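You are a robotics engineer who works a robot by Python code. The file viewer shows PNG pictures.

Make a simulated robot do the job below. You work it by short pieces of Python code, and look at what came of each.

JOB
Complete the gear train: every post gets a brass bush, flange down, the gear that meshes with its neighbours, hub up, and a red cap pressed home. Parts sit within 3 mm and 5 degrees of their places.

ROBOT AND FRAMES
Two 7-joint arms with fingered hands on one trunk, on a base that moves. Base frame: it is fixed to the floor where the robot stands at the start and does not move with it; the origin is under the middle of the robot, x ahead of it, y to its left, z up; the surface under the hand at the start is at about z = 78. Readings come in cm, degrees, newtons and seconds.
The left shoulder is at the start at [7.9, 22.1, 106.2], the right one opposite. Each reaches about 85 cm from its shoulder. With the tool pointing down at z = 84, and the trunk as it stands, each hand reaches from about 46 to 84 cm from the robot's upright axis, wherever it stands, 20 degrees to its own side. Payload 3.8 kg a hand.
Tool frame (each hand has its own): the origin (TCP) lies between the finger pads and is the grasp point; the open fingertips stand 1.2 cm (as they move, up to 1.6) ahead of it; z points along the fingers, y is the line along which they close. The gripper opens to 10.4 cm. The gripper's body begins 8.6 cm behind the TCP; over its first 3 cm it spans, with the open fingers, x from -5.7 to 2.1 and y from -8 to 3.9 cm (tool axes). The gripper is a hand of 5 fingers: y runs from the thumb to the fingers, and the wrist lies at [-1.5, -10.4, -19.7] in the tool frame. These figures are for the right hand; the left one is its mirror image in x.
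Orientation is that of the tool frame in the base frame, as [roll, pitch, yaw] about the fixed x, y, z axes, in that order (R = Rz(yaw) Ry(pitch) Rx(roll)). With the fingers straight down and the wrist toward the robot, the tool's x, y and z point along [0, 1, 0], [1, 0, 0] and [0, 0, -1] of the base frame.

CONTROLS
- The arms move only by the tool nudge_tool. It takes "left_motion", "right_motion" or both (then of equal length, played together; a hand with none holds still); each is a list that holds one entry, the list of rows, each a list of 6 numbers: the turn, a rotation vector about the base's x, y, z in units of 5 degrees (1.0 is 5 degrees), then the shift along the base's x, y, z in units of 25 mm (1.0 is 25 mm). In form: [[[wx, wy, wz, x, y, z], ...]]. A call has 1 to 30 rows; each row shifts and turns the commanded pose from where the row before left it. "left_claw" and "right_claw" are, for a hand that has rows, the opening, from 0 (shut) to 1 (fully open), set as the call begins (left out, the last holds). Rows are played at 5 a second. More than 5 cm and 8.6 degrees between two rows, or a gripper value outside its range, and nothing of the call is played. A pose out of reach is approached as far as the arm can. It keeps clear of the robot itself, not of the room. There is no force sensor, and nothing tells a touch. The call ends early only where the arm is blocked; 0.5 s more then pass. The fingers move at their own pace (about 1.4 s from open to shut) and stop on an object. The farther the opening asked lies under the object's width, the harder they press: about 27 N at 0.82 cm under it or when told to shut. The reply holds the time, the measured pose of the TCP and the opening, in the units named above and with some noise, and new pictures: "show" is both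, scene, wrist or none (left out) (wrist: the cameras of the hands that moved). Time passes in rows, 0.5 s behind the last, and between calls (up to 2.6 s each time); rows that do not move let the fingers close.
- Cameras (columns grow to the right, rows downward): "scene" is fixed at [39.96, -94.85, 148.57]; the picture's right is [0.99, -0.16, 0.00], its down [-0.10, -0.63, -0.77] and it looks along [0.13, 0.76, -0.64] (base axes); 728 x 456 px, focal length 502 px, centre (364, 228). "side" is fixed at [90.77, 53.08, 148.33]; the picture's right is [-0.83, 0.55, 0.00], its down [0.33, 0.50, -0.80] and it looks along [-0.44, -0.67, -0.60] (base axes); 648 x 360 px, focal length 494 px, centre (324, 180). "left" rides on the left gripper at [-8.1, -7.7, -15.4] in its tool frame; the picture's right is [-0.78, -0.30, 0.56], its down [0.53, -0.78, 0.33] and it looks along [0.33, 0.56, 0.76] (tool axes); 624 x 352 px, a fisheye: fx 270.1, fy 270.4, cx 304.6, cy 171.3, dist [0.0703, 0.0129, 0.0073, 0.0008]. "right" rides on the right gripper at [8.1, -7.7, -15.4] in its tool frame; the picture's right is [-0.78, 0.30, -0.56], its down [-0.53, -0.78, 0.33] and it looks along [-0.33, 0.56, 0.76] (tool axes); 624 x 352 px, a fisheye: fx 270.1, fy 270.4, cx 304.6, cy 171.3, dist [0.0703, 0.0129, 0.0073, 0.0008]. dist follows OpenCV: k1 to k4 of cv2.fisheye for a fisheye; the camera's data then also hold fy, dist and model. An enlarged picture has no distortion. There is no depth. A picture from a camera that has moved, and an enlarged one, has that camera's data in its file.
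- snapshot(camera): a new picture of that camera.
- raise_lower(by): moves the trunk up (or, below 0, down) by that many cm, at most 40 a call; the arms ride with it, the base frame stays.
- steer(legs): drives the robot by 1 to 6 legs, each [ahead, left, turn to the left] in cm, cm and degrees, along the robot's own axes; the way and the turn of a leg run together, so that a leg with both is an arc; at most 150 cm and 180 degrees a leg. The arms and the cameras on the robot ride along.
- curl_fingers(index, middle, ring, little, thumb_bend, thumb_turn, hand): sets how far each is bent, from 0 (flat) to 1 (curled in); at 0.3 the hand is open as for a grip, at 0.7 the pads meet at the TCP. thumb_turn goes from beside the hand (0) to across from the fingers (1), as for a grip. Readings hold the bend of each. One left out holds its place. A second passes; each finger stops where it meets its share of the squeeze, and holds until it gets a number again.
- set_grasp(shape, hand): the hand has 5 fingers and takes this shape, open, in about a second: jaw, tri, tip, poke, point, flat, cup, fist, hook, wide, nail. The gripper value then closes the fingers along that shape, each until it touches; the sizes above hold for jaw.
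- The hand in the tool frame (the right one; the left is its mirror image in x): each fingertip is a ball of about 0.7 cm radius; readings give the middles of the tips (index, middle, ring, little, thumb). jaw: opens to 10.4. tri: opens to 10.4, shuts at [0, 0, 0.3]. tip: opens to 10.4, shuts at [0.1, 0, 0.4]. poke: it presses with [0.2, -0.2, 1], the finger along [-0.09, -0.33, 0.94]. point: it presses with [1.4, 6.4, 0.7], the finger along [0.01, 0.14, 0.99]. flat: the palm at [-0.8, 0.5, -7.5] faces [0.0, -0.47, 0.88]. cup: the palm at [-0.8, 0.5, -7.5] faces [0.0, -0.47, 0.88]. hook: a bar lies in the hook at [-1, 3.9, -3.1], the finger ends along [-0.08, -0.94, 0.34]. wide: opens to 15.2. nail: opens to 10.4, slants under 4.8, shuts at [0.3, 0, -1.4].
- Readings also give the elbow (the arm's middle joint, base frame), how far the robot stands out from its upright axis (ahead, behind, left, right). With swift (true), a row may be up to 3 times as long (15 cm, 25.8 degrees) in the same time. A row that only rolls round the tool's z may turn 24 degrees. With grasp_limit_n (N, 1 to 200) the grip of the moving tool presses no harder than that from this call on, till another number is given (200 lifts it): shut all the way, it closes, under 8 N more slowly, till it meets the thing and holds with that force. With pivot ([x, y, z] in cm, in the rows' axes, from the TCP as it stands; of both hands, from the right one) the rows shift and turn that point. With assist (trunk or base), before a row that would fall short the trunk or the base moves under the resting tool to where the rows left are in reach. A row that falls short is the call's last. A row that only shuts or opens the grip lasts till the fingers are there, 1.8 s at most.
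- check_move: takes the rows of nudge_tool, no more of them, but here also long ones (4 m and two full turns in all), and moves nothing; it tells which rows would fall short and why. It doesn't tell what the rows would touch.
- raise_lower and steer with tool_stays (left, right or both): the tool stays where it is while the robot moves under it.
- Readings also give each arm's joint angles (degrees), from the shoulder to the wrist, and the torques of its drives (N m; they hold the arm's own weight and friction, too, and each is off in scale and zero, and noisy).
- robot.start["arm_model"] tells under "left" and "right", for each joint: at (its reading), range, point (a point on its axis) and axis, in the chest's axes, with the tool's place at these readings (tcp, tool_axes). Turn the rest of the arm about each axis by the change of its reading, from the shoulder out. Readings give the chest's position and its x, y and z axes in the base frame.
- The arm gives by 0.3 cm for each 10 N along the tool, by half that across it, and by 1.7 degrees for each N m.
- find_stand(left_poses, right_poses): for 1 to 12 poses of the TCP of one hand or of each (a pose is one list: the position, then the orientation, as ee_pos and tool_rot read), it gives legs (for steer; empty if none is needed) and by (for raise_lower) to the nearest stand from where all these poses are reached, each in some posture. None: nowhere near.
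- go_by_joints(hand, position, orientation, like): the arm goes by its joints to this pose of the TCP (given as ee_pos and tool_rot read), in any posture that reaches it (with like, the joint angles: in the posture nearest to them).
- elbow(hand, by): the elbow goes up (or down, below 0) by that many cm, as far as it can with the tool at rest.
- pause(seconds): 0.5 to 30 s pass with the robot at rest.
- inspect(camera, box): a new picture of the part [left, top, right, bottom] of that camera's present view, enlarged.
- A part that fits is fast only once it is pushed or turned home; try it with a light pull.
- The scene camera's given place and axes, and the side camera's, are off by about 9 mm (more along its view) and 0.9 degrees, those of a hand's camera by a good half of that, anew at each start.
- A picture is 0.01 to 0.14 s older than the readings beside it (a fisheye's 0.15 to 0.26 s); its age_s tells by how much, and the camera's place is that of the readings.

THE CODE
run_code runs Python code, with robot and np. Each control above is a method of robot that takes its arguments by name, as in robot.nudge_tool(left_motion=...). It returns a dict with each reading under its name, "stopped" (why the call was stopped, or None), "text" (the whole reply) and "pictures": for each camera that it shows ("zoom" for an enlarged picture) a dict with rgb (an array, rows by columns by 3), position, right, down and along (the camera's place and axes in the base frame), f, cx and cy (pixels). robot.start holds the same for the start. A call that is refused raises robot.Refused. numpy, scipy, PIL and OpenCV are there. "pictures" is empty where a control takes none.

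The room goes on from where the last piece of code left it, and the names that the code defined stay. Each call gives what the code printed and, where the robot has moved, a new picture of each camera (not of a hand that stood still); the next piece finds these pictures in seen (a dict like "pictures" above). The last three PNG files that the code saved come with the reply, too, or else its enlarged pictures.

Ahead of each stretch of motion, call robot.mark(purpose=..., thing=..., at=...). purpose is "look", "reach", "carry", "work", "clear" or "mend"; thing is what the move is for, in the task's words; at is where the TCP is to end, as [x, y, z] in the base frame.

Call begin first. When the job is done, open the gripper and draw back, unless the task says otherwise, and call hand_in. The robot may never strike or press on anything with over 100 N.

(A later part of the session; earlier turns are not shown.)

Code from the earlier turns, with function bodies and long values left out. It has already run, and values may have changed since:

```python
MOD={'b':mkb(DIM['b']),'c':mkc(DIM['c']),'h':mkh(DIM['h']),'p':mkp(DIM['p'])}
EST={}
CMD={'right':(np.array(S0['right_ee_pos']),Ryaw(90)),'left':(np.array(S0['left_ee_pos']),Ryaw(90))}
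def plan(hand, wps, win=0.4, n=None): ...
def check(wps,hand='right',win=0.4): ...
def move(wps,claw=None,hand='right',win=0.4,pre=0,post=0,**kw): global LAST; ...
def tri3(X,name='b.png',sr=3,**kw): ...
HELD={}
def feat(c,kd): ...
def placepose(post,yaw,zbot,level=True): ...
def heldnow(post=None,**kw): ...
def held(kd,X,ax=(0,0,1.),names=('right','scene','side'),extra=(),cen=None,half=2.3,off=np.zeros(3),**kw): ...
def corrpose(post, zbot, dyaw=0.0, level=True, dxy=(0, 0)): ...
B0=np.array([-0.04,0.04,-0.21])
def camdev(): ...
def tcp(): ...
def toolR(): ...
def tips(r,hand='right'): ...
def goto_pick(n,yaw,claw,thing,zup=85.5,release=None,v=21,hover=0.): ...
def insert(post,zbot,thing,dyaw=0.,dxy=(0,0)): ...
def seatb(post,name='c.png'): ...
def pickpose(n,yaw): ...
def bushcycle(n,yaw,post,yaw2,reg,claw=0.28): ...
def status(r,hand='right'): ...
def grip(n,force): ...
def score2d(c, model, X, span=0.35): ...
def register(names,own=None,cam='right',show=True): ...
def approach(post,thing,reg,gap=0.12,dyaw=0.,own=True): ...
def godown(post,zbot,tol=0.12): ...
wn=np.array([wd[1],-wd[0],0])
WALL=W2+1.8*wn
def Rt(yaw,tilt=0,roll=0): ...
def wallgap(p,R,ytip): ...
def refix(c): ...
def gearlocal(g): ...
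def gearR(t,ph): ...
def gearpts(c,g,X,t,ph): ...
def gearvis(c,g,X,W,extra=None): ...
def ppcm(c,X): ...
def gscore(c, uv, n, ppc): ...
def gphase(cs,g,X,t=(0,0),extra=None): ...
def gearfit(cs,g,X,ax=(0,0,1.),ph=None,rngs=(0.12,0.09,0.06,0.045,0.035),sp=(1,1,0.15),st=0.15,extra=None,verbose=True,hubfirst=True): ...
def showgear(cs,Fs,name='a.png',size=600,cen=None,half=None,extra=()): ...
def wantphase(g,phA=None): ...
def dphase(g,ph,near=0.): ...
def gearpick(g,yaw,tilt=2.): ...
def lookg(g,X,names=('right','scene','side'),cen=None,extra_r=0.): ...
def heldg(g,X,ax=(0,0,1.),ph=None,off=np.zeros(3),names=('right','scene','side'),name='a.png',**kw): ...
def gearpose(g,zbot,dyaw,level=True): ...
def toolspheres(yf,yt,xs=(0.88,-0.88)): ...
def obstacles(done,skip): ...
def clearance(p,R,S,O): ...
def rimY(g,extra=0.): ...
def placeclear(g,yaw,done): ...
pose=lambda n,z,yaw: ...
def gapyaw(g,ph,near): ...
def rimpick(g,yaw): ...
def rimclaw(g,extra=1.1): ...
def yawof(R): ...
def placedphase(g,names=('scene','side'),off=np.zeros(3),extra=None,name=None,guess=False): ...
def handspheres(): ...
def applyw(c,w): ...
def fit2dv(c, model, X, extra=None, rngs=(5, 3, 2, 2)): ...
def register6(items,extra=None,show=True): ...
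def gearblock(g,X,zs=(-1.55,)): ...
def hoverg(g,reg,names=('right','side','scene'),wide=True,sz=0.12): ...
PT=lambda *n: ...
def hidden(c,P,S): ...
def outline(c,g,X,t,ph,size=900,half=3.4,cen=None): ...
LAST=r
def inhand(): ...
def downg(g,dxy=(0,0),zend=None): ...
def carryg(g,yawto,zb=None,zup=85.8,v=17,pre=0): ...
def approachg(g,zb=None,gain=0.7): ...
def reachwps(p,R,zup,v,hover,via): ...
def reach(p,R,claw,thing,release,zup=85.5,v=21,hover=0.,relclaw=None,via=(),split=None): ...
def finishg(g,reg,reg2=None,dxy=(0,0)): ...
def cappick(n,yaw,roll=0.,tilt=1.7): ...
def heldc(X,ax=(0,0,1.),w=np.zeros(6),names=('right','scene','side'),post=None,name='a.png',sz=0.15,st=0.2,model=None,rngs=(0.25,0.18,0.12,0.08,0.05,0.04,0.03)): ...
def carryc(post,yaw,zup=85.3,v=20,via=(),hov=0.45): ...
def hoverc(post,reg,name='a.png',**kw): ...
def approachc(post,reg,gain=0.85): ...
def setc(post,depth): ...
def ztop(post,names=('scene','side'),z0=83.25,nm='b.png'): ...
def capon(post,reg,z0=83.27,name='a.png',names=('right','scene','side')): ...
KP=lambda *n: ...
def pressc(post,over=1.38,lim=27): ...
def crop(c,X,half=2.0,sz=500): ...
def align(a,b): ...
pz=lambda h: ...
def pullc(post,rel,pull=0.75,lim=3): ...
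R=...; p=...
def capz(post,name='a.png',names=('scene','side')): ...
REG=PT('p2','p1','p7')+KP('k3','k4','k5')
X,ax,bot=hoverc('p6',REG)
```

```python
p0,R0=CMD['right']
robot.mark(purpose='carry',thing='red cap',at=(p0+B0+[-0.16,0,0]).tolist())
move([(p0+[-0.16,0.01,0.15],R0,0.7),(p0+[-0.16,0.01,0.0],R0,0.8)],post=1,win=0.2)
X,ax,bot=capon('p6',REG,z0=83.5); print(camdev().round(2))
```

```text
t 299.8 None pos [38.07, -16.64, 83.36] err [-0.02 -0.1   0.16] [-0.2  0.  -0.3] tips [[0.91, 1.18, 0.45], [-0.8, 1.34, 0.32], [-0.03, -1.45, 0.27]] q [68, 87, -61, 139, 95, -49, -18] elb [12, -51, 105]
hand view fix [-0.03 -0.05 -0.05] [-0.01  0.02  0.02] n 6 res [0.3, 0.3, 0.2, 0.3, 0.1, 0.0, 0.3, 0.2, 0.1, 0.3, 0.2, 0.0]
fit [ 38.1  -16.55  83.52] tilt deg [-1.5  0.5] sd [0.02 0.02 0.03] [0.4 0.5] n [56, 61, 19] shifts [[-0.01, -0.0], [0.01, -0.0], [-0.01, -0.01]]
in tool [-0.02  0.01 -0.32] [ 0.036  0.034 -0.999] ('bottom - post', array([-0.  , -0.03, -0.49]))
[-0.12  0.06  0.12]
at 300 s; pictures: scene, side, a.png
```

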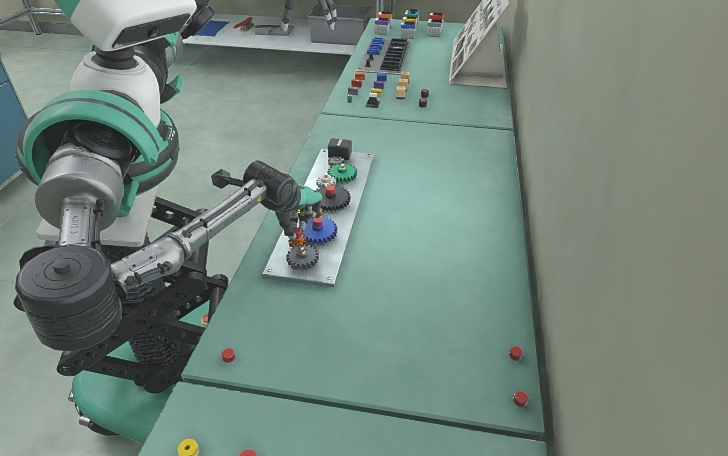

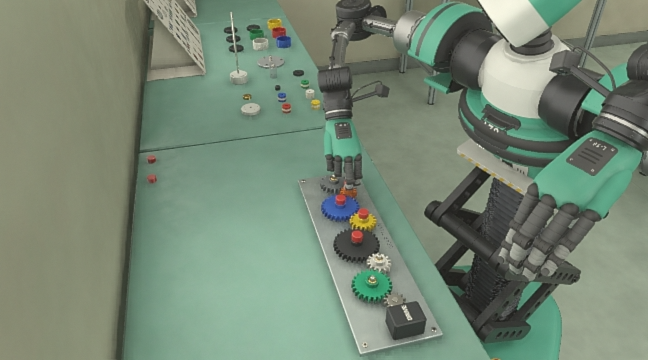

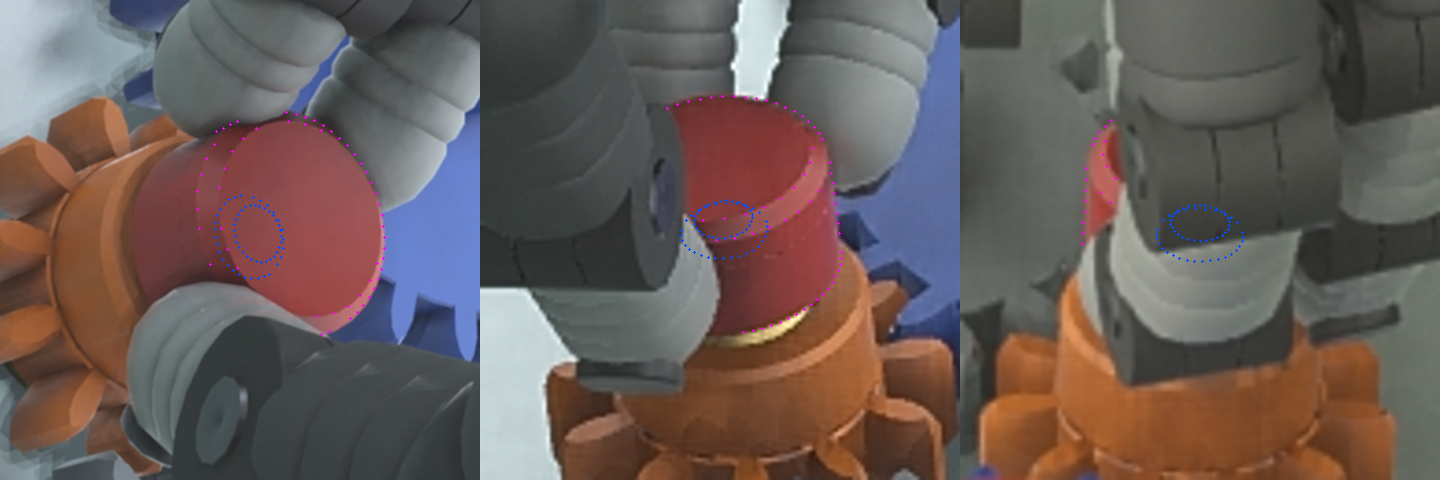

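```python
X=pressc('p6',over=1.3,lim=15)
```

```text
t 301.8 None pos [38.01, -16.37, 82.62] err [-0.08  0.17  1.01] [ 0.3 -0.5  0.2] tips [[0.74, 0.95, 0.28], [-1.07, 1.17, 0.07], [-0.05, -1.57, 0.33]] q [67, 87, -62, 138, 94, -48, -19] elb [12, -51, 105]
[0.1, 5.2, 0.11, 0.03, -0.78, -1.05, -0.14]
hand view fix [-0.02 -0.   -0.03] [-0.07  0.03 -0.04] n 5 res [0.2, 0.2, 0.2, 0.3, 0.2, 0.1, 0.1, 0.4, 0.1, 0.3]
fit [ 38.15 -16.54  83.22] tilt deg [-0.6  0. ] sd [0.02 0.02 0.03] [0.4 0.4] n [72, 47, 22] shifts [[-0.01, -0.0], [0.02, -0.01], [-0.02, -0.0]]
in tool [-0.04  0.09 -1.61] [ 0.02   0.033 -0.999] ('bottom - post', array([ 0.03, -0.  , -0.79]))
camdev [-0.15 -0.    0.91]
at 302 s; pictures: scene, right, side, a.png
```

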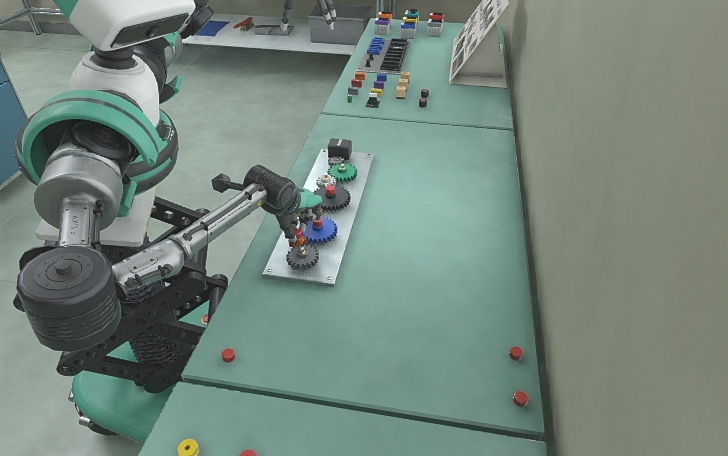

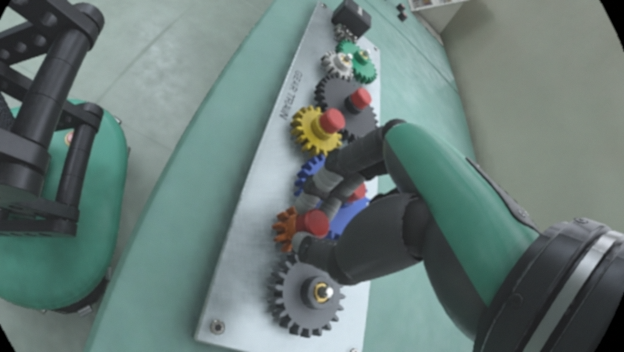

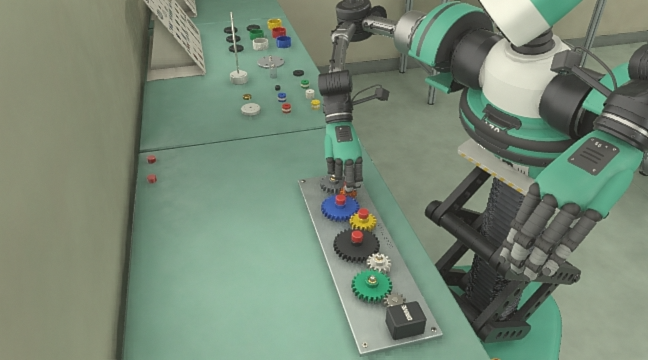

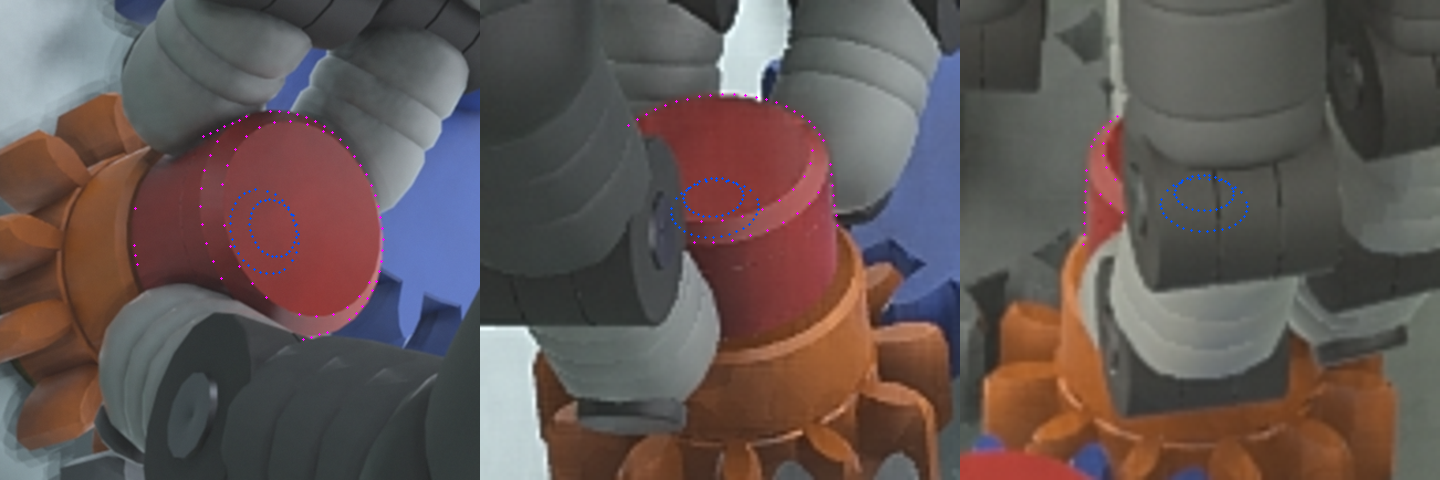

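```python
def testc(post,rel=0.7,up=0.95):
    p0,R0=CMD['right']
    robot.mark(purpose='work',thing='red cap',at=(p0+B0+[0,0,rel+up]).tolist())
    move([(p0+[0,0,rel],R0,3.0)])
    return pullc(post,0.2,up-0.2)
X=testc('p6')
```

```text
t 302.8 None pos [37.95, -16.47, 82.63] err [-0.14  0.07  0.32] [ 0.2 -0.2  0.3] tips [[0.86, 0.99, 0.31], [-1.01, 1.23, 0.38], [-0.05, -1.57, 0.33]] q [67, 87, -61, 138, 95, -48, -19] elb [12, -51, 105]
t 304.4 None pos [38.03, -16.62, 83.36] err [-0.06 -0.08  0.1 ] [0.1 0.1 0.2] tips [[0.9, 1.17, 0.42], [-0.87, 1.42, 0.37], [-0.05, -1.57, 0.33]] q [68, 87, -61, 138, 96, -49, -19] elb [12, -51, 105]
[7.32, 4.99, 6.48, 1.35, 0.24, 0.54, 0.04]
hand view fix [-0.24 -0.14  0.02] [-0.03 -0.06  0.  ] n 6 res [1.2, 1.6, 6.2, 2.7, 0.5, 0.1, 0.5, 0.7, 0.0, 0.1, 0.5, 0.3]
fit [ 38.14 -16.56  83.22] tilt deg [-0.3  0.2] sd [0.02 0.02 0.03] [0.4 0.4] n [67, 42, 17] shifts [[-0.01, -0.0], [0.02, -0.02], [-0.02, -0.0]]
in tool [-0.06  0.01  0.04] [ 0.016  0.039 -0.999] ('bottom - post', array([ 0.01, -0.02, -0.79]))
camdev [-0.02 -0.05 -0.23]
at 304 s; pictures: scene, right, side, b.png
```

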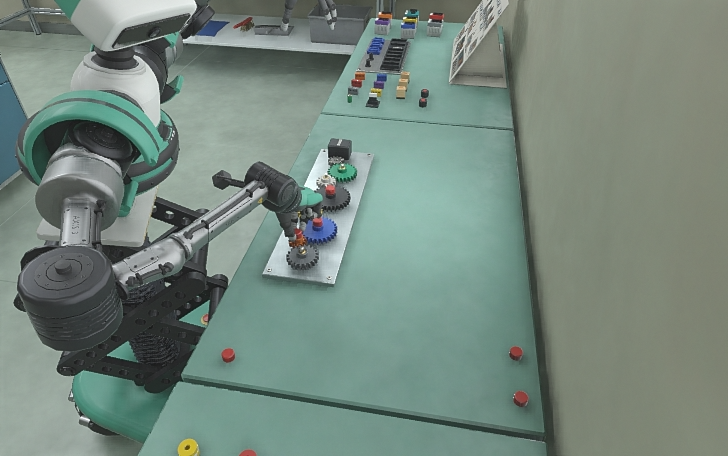

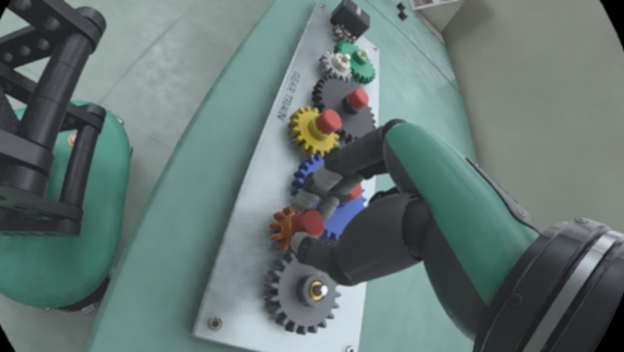

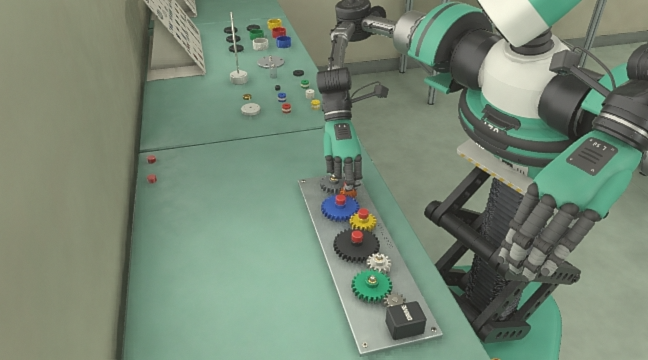

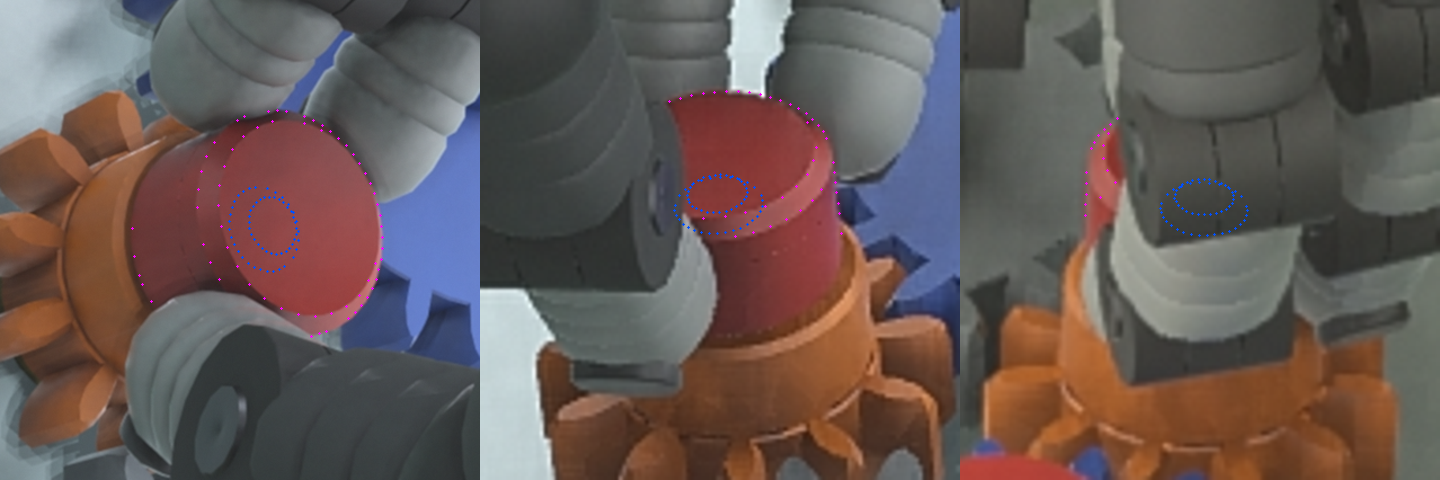

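```python
EST['k6']=np.r_[EST['p6'][:2],83.225]
for yaw in (145,150,140,155,135):
    p,R=cappick('c7',yaw); n,t=check(reachwps(p,R,86.0,21,0.,())); print(yaw,n,t[:300])
    if 'every row' in t: break
else: raise RuntimeError('no')
reach(p,R,0.33,'red cap','red cap',relclaw=0.33,zup=86.0)
print(camdev().round(2))
capz('p6')
tri3(EST['c7'],items=[(MOD['c'],EST['c7'])])
```

```text
145 14 every row is in reach
t 306.1 None pos [38.12, -16.63, 83.25] err [ 0.03 -0.09 -0.01] [0.1 0.1 0.2] tips [[0.9, 2.44, 0.39], [-0.86, 2.48, 0.41], [0.08, -2.41, 0.25]] q [68, 87, -61, 138, 96, -49, -19] elb [12, -51, 105]
t 309.2 None pos [25.27, -41.94, 79.29] err [ 0.12 -0.07  0.18] [-0.  0. -0.] tips [[0.9, 2.44, 0.39], [-0.86, 2.48, 0.41], [0.08, -2.41, 0.25]] q [84, 134, -95, 127, 132, -54, -84] elb [-9, -45, 112]
[-0.08 -0.08  0.2 ]
fit [ 38.16 -16.54  83.24] tilt deg [-0.1  0.3] sd [0.03 0.04 0.04] [0.4 0.4] n [75, 75] shifts [[0.01, 0.01], [0.01, -0.0]]
in tool [ 3.87 28.32 -3.3 ] [ 0.004  0.033 -0.999] ('bottom - post', array([ 0.02, -0.01, -0.77]))
at 309 s; pictures: scene, right, side, a.png, b.png
```

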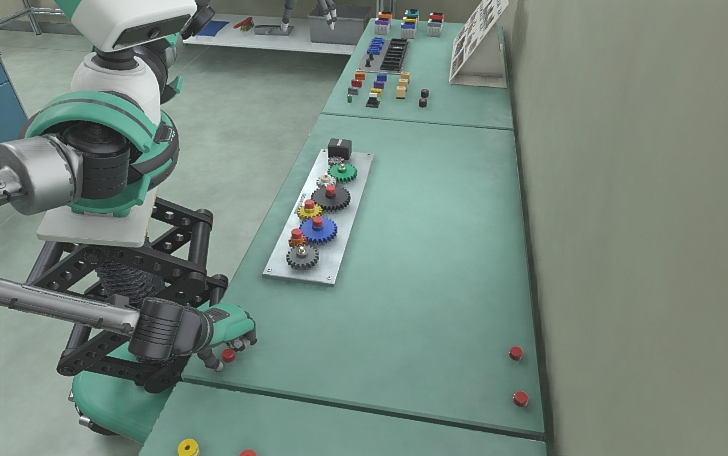

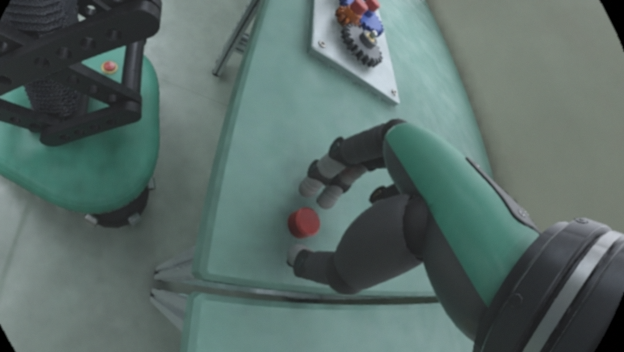

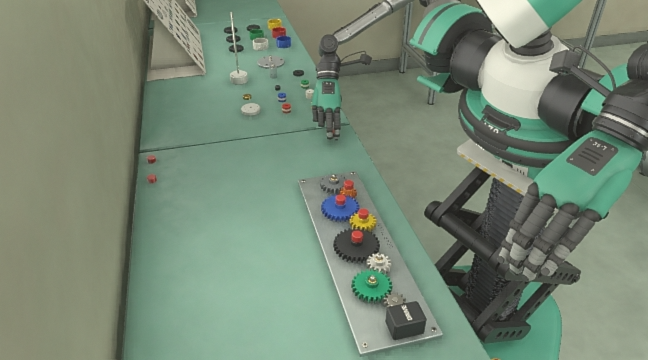

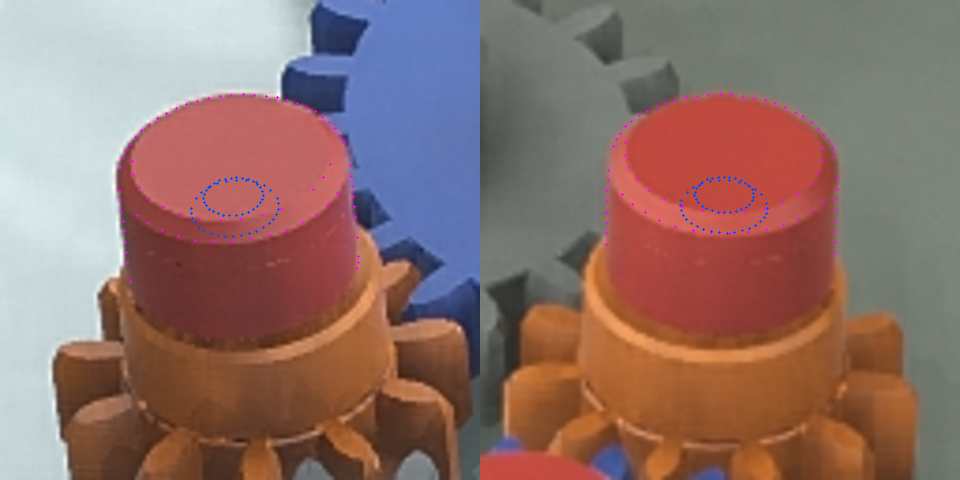

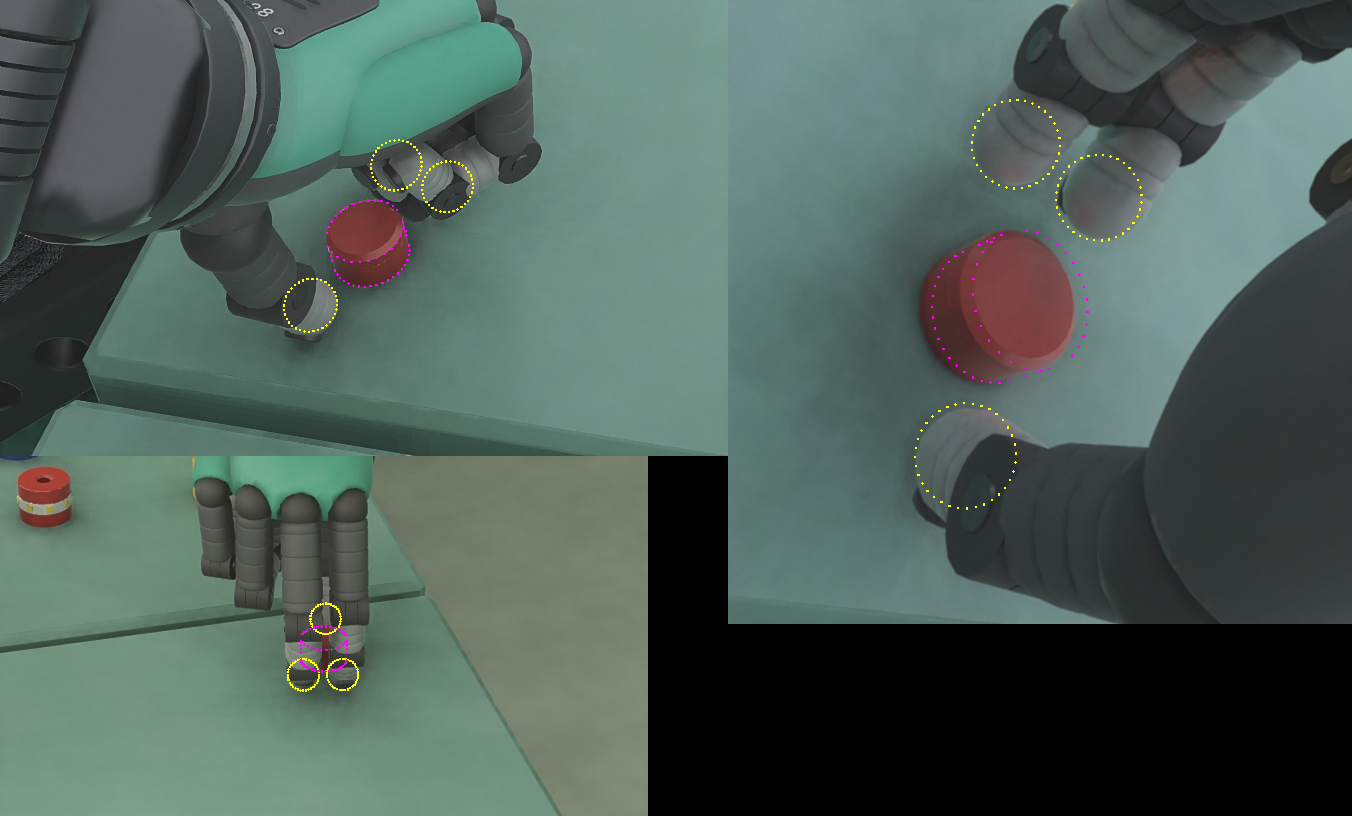

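```python
move([],claw=0,pre=3,grasp_limit_n=10)
X,ax,bot=heldc(EST['c7'],sz=0.05,st=0.03,name='b.png')
print(X-EST['c7'])
assert np.linalg.norm(X-EST['c7'])<0.4 and ax[2]>0.995
carryc('p7',140,zup=85.9)
REG=PT('p2','p1')+KP('k3','k4','k5','k6')
register6(REG)
X,ax,bot=hoverc('p7',REG)
```

```text
t 311.1 None pos [24.97, -42.06, 79.39] err [-0.18 -0.19  0.28] [-0.2  0.  -0.1] tips [[0.92, 0.89, 0.4], [-0.87, 1.21, 0.23], [0.01, -1.75, 0.41]] q [84, 134, -95, 128, 132, -54, -84] elb [-9, -45, 112]
fit [ 25.01 -42.17  79.34] tilt deg [-0.5  0.1] sd [0.02 0.02 0.02] [0.3 0.4] n [72, 77, 14] shifts [[-0.01, -0.01], [0.07, 0.04], [0.0, 0.0]]
in tool [-0.05 -0.31 -0.25] [ 0.008  0.025 -1.   ] 
[-0.11824344 -0.31659566  0.01483017]
t 314.3 None pos [39.01, -21.06, 84.25] err [-0.02 -0.15  0.03] [-0.2 -0.1  0.2] tips [[0.92, 0.89, 0.4], [-0.87, 1.17, 0.44], [0.01, -1.75, 0.41]] q [66, 97, -58, 140, 93, -45, -7] elb [8, -51, 108]
   p2 [ 0.   -0.13] res 0.002 0.92
   p1 [-0.02 -0.15] res 0.002 0.84
   k3 [-0.02 -0.12] res 0.009 0.99
   k4 [-0.   -0.07] res 0.008 0.98
   k5 [-0.01 -0.06] res 0.006 1.0
   k6 [-0.01 -0.04] res 0.006 0.96
hand view fix [-0.06  0.02  0.06] [-0.03  0.01  0.04] n 6 res [0.2, 0.2, 0.0, 0.0, 0.1, 0.3, 0.1, 0.4, 0.0, 0.0, 0.1, 0.0]
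hand view fix [-0.06  0.02  0.06] [-0.03  0.01  0.05] n 6 res [0.2, 0.3, 0.0, 0.1, 0.1, 0.3, 0.1, 0.4, 0.0, 0.0, 0.1, 0.0]
fit [ 38.93 -21.16  84.35] tilt deg [-0.5 -0.1] sd [0.02 0.02 0.03] [0.4 0.4] n [69, 71, 18] shifts [[-0.01, -0.0], [0.05, 0.01], [-0.0, 0.05]]
in tool [-0.08 -0.25 -0.13] [ 0.014  0.018 -1.   ] ('bottom - post', array([0.07, 0.03, 0.34]))
at 314 s; pictures: scene, right, side, b.png, a.png
```

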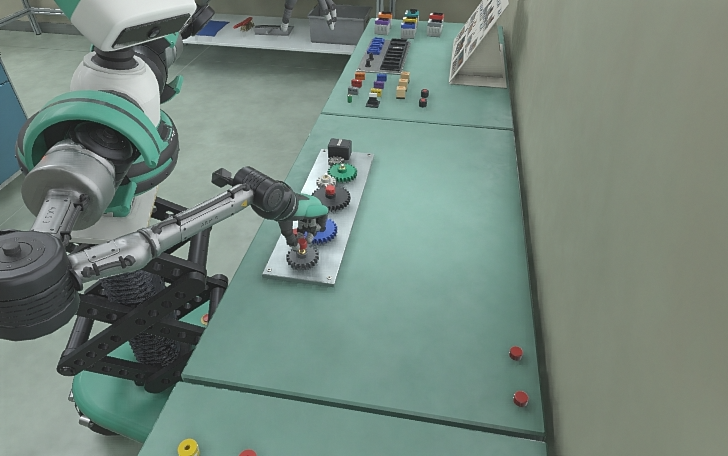

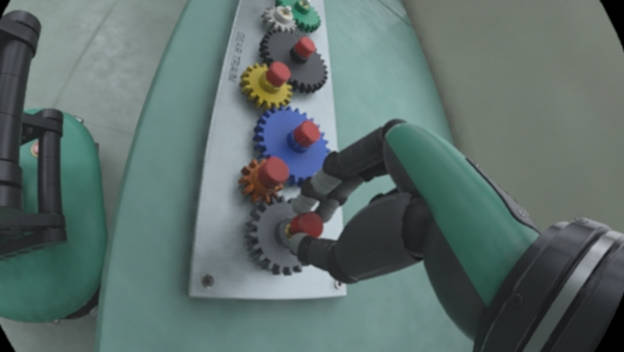

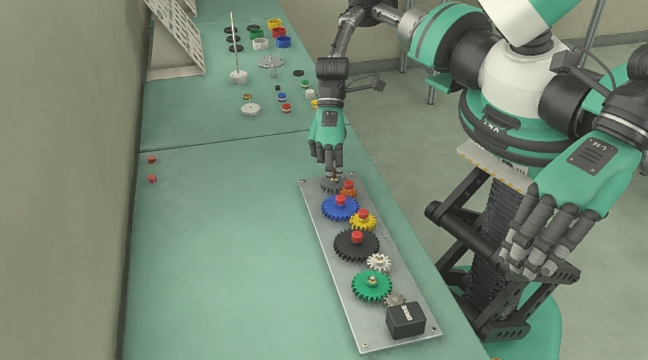

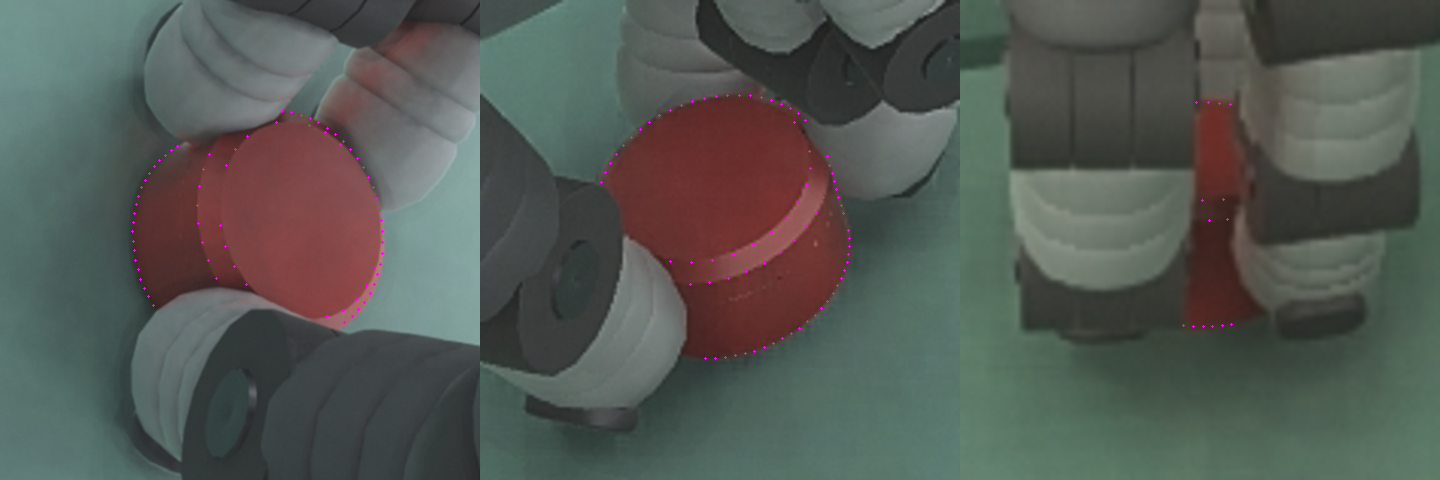

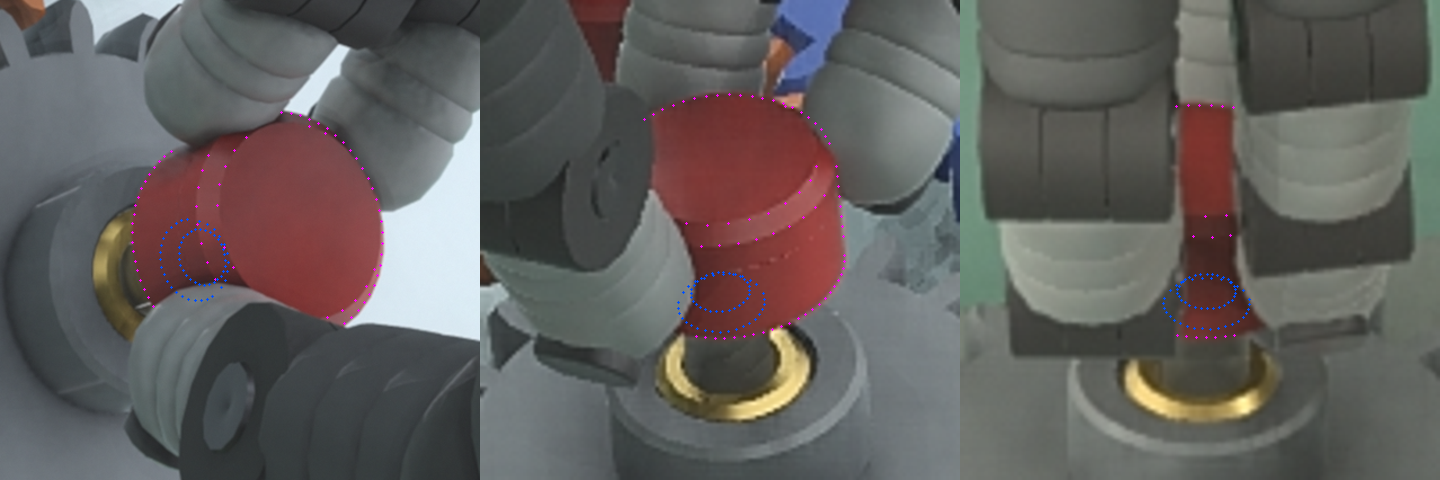

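```python
X,ax,bot=approachc('p7',REG); print(camdev().round(2))
e=np.linalg.norm((bot-EST['p7'])[:2])
if e<0.16 and ax[2]>np.cos(np.radians(2.5)):
    setc('p7',0.6); X,ax,bot=hoverc('p7',REG); print(camdev().round(2))
```

```text
t 315.1 None pos [39.12, -21.1, 84.15] err [ 0.14 -0.16  0.13] [ 0.1 -0.2  0.2] tips [[0.92, 0.89, 0.4], [-0.87, 1.17, 0.44], [0.01, -1.75, 0.41]] q [65, 96, -58, 140, 93, -45, -7] elb [8, -51, 108]
hand view fix [-0.06  0.05  0.06] [-0.09 -0.03  0.  ] n 5 res [0.0, 0.2, 0.2, 0.3, 0.1, 0.4, 0.0, 0.1, 0.2, 0.0]
fit [ 38.92 -21.13  84.17] tilt deg [ 0.1 -0.2] sd [0.02 0.02 0.03] [0.4 0.4] n [69, 72, 18] shifts [[-0.01, -0.0], [0.05, 0.01], [-0.0, 0.03]]
in tool [-0.08 -0.18 -0.16] [ 0.01   0.017 -1.   ] ('bottom - post', array([0.05, 0.06, 0.16]))
[ 0.05 -0.07  0.07]
t 316.4 None pos [38.84, -21.13, 83.26] err [-0.09 -0.13  0.  ] [ 0.1 -0.1  0.2] tips [[0.92, 0.89, 0.4], [-0.87, 1.17, 0.44], [0.01, -1.75, 0.41]] q [64, 96, -58, 140, 92, -44, -8] elb [8, -51, 108]
hand view fix [-0.03  0.02  0.01] [-0.09 -0.01 -0.06] n 5 res [0.1, 0.1, 0.1, 0.3, 0.1, 0.5, 0.1, 0.0, 0.1, 0.1]
fit [ 38.83 -21.18  83.44] tilt deg [ 0.3 -0.4] sd [0.02 0.02 0.03] [0.4 0.4] n [70, 71, 18] shifts [[-0.01, -0.0], [0.05, 0.02], [-0.01, 0.03]]
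in tool [-0.03 -0.2  -0.18] [ 0.005  0.016 -1.   ] ('bottom - post', array([-0.05,  0.02, -0.57]))
[ 0.02 -0.09  0.16]
at 316 s; pictures: scene, right, side, b.png, a.png
```

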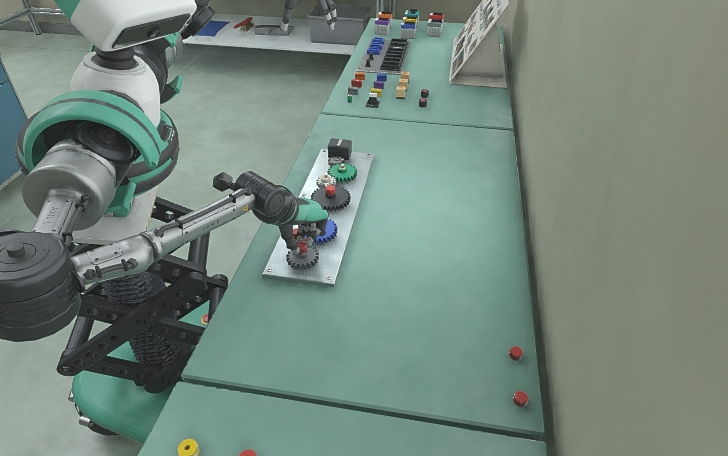

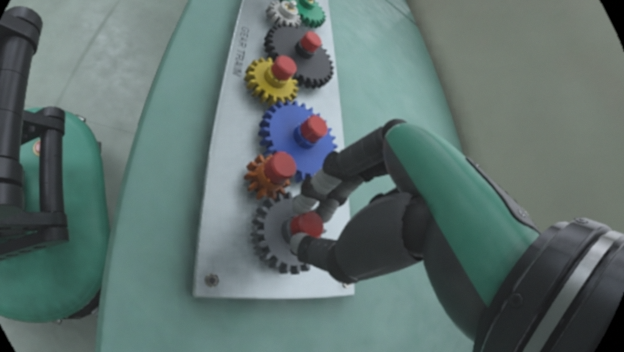

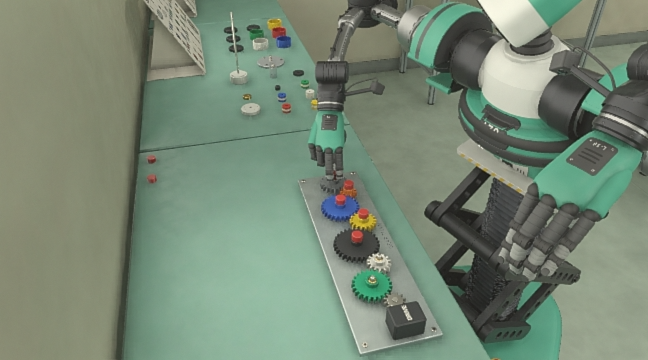

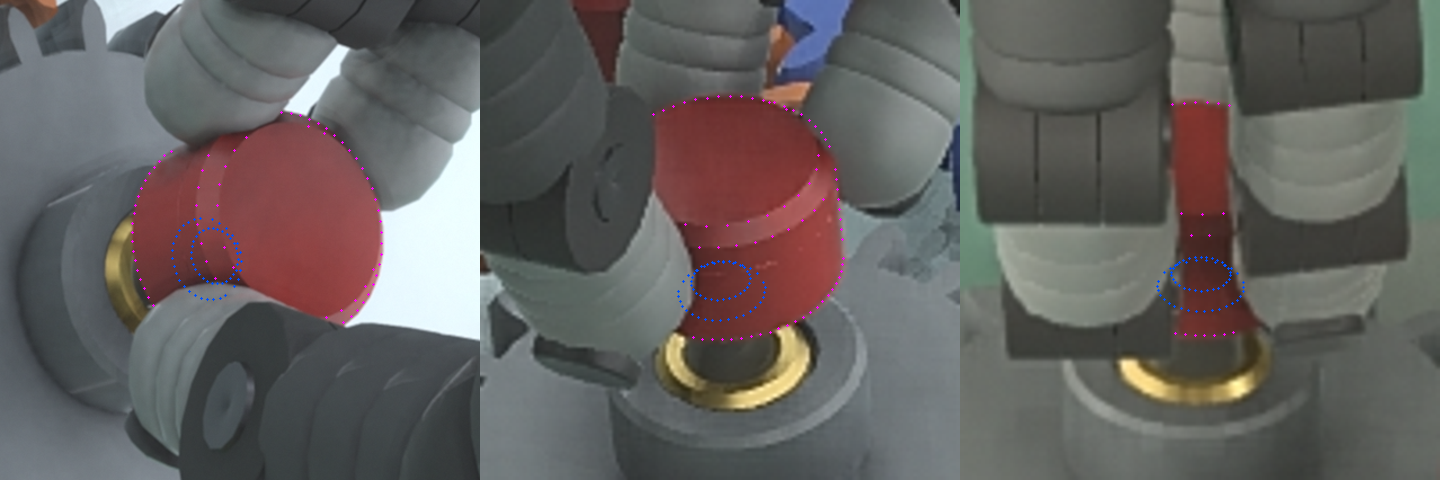

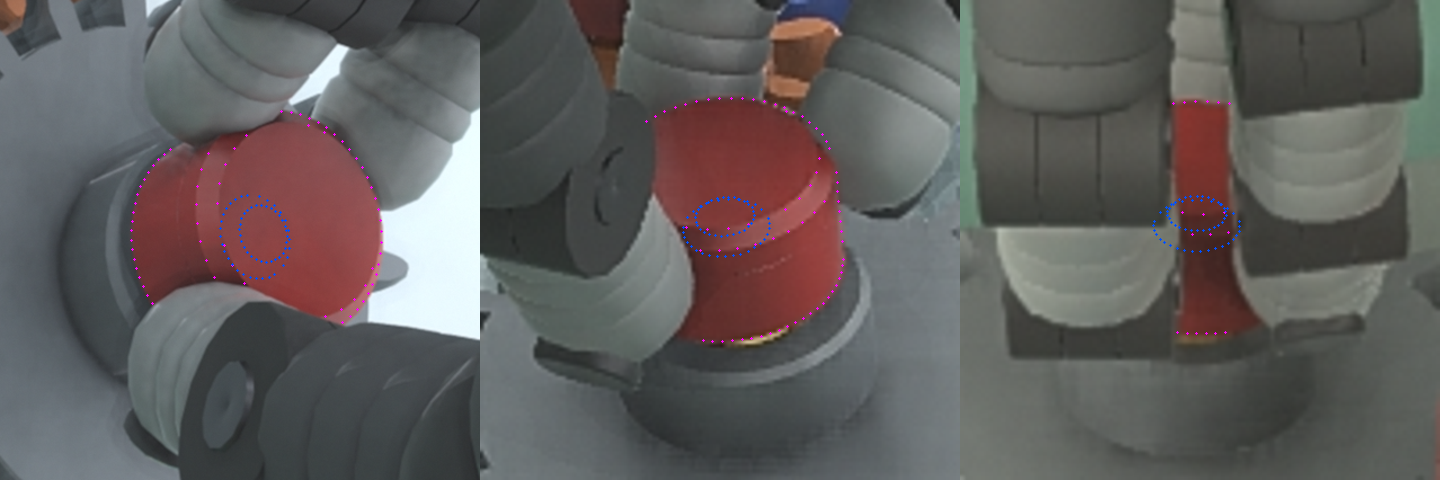

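```python
def square():
    t=np.array(LAST['right_fingertips']); return t[0][1]>0.55 and t[1][1]>0.7 and abs(t[4][0])<0.3 and t[4][1]<-1.3
X=pressc('p7',over=1.28,lim=14)
if X[2]<83.26 and square(): X=testc('p7')
```

```text
t 318.3 None pos [38.84, -20.98, 82.65] err [-0.09  0.02  0.88] [ 0.2 -0.5  0.3] tips [[0.89, 0.72, 0.35], [-0.88, 1.07, 0.22], [-0.12, -1.8, 0.31]] q [63, 96, -59, 140, 90, -42, -7] elb [8, -52, 108]
[-0.28, 6.26, 0.63, 0.15, -0.56, -0.84, -0.24]
hand view fix [-0.02  0.05  0.05] [-0.06 -0.02 -0.1 ] n 5 res [0.1, 0.2, 0.1, 0.3, 0.2, 0.6, 0.2, 0.0, 0.1, 0.1]
fit [ 38.86 -21.19  83.24] tilt deg [-0.1 -0.5] sd [0.02 0.02 0.03] [0.3 0.4] n [80, 73, 15] shifts [[-0.01, 0.0], [0.05, 0.0], [0.01, 0.03]]
in tool [-0.05 -0.16 -1.47] [ 0.01  0.01 -1.  ] ('bottom - post', array([-0.  ,  0.01, -0.77]))
camdev [-0.13 -0.01  0.94]
t 319.3 None pos [38.91, -21.0, 82.83] err [-0.02  0.    0.36] [ 0.3 -0.1  0.3] tips [[0.92, 0.81, 0.42], [-0.87, 1.04, 0.32], [-0.14, -1.63, 0.36]] q [64, 96, -59, 140, 91, -43, -7] elb [8, -52, 108]
t 320.7 None pos [38.88, -21.21, 83.32] err [-0.05 -0.21 -0.1 ] [ 0.1 -0.   0.2] tips [[0.92, 1.07, 0.4], [-0.93, 1.31, 0.44], [0.0, -1.83, 0.29]] q [64, 96, -58, 140, 92, -44, -8] elb [8, -51, 108]
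[7.71, 5.72, 7.25, 0.43, 0.11, 0.93, -0.01]
hand view fix [-0.03  0.06  0.04] [-0.15  0.08 -0.07] n 5 res [0.2, 0.0, 0.1, 0.3, 0.1, 0.4, 0.1, 0.0, 0.2, 0.2]
fit [ 38.85 -21.2   83.25] tilt deg [ 0.3 -0.3] sd [0.02 0.02 0.03] [0.3 0.4] n [72, 77, 17] shifts [[-0.01, -0.0], [0.05, 0.02], [0.0, 0.03]]
in tool [-0.07 -0.2   0.17] [ 0.006  0.018 -1.   ] ('bottom - post', array([-0.03, -0.  , -0.76]))
camdev [ 0.08 -0.21 -0.1 ]
at 321 s; pictures: scene, side, a.png, b.png
```

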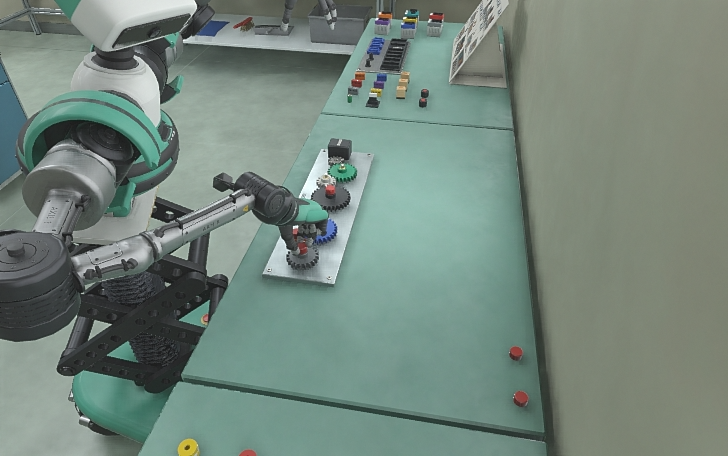

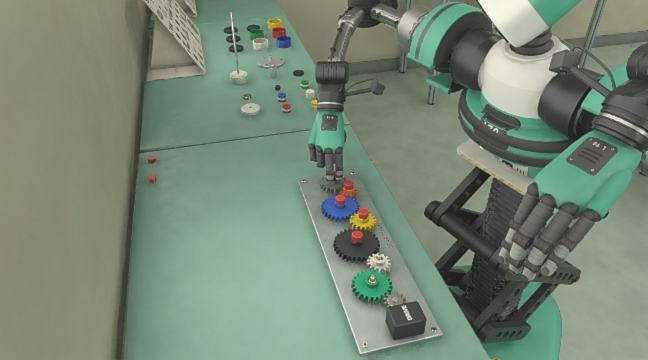

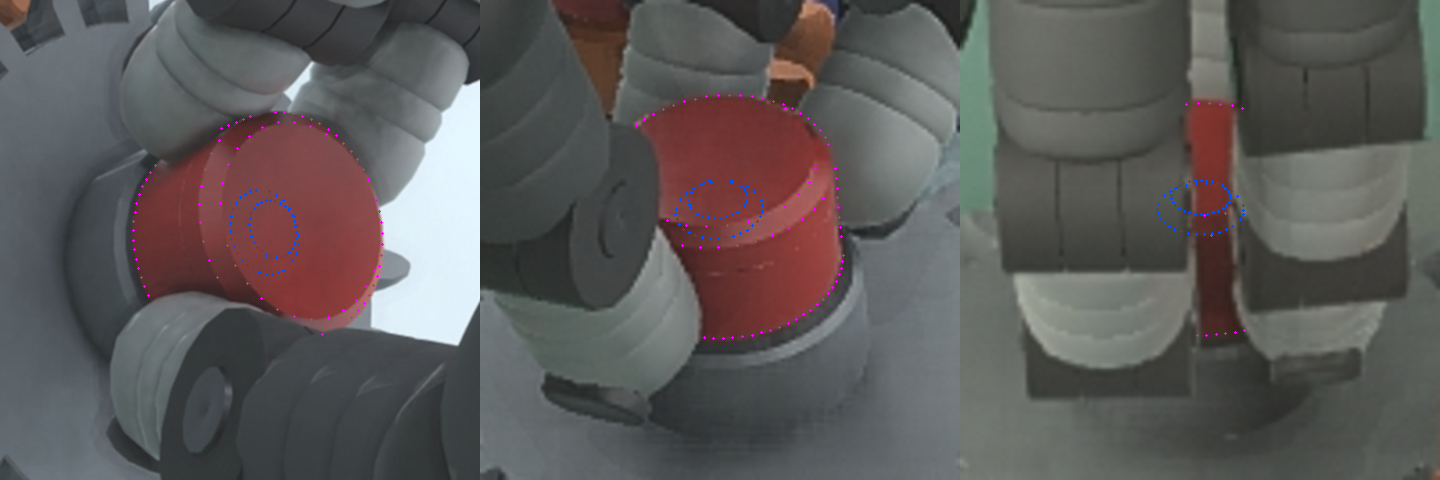

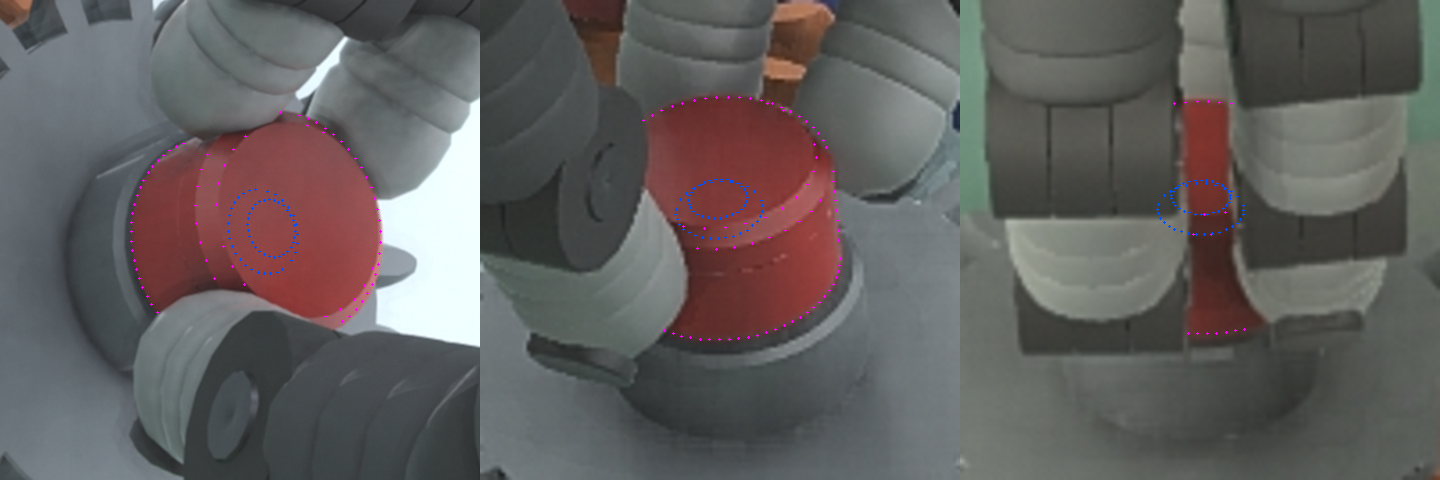

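```python
EST['k7']=np.r_[EST['p7'][:2],83.225]
print(WALL,wn,np.degrees(np.arctan2(wn[1],wn[0])))
for n in ('c5','c3'):
    print(n,(WALL-EST[n])@wn)
    for yaw in (8,12,16,20,25):
        for roll in (-4,4):
            for tilt in (1.7,4):
                p,R=cappick(n,yaw,roll,tilt); g=wallgap(p,R,2.3)
                if g.min()>0.3: print('  ',yaw,roll,tilt,g, 'lean',np.round(-R[:,2]@wn,3))
for n in ('c5','c3'):
    for yaw in (16,20):
        p,R=cappick(n,yaw,4); 
        wps=reachwps(p,R,86,21,0.,()); rows,_=plan('right',wps,0.4); print(n,yaw,len(rows))
        if len(rows)<=30: print(robot.check_move(right_motion=[rows])['text'][:600])
```

```text
[ 74.15830475 -61.77215736  78.07736412] [ 0.9447509  -0.32778915  0.        ] -19.13464086852782
c5 5.3517834256497965
   12 4 1.7 [2.79 1.31 3.82 2.31 5.47 7.23 5.4  0.61] lean -0.075
   12 4 4 [2.88 1.4  4.   2.48 5.64 7.39 5.47 0.91] lean -0.096
   16 4 1.7 [2.43 1.03 3.56 2.15 5.17 6.89 5.1  1.35] lean -0.074
   16 4 4 [2.53 1.13 3.77 2.34 5.36 7.06 5.17 1.69] lean -0.097
   20 -4 1.7 [1.66 0.42 2.4  1.14 4.   5.73 4.48 0.42] lean 0.035
   20 -4 4 [1.75 0.49 2.61 1.33 4.2  5.91 4.55 0.83] lean 0.01
   20 4 1.7 [2.08 0.77 3.31 2.   4.86 6.53 4.79 2.1 ] lean -0.073
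   20 4 4 [2.19 0.87 3.54 2.2  5.07 6.72 4.88 2.47] lean -0.098
   25 4 1.7 [1.65 0.47 3.01 1.82 4.47 6.07 4.42 3.03] lean -0.071
   25 4 4 [1.77 0.58 3.25 2.05 4.7  6.28 4.51 3.45] lean -0.099
c3 5.054381973335447
   12 4 1.7 [2.49 1.02 3.52 2.01 5.17 6.93 5.1  0.31] lean -0.075
   12 4 4 [2.58 1.1  3.7  2.19 5.35 7.09 5.17 0.61] lean -0.096
   16 4 1.7 [2.13 0.74 3.27 1.85 4.87 6.59 4.8  1.05] lean -0.074
   16 4 4 [2.23 0.83 3.47 2.04 5.06 6.77 4.88 1.39] lean -0.097
   20 4 1.7 [1.78 0.47 3.02 1.7  4.56 6.23 4.5  1.8 ] lean -0.073
   20 4 4 [1.89 0.57 3.24 1.91 4.77 6.43 4.58 2.17] lean -0.098
c5 16 23
every row is in reach
right fingertips at the last pose, as now bent (base frame): [[74.1, -49.6, 78.9], [72.4, -50.4, 78.8], [69.9, -49.1, 85.2], [68.8, -49.2, 85.7], [72.4, -47.2, 78.9]]
c5 20 23
every row is in reach
right fingertips at the last pose, as now bent (base frame): [[74.2, -49.6, 78.9], [72.6, -50.5, 78.8], [70.0, -49.4, 85.2], [68.8, -49.5, 85.7], [72.3, -47.3, 78.9]]
c3 16 23
right hand would fall short: row 22 (row 22: the arm is stretched; short by 0.8 cm and 0.0 degrees; the last pose is in reach with the trunk moved by -5.0 cm; with assist the robot looks for a place from which the rows are in reach)
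right fingertips at the last pose, as now bent (base frame): [[71.5, -58.0, 78.9], [69.9, -58.7, 78.8], [67.4, -57.4, 85.2], [66.2, -57.5, 85.7], [69.9, -55.5, 78.9]]
c3 20 23
every row is in reach
right fingertips at the last pose, as now bent (base frame): [[71.5, -57.8, 78.9], [69.9, -58.7, 78.8], [67.3, -57.5, 85.2], [66.2, -57.7, 85.7], [69.7, -55.5, 78.9]]
at 321 s; pictures: scene, side
```

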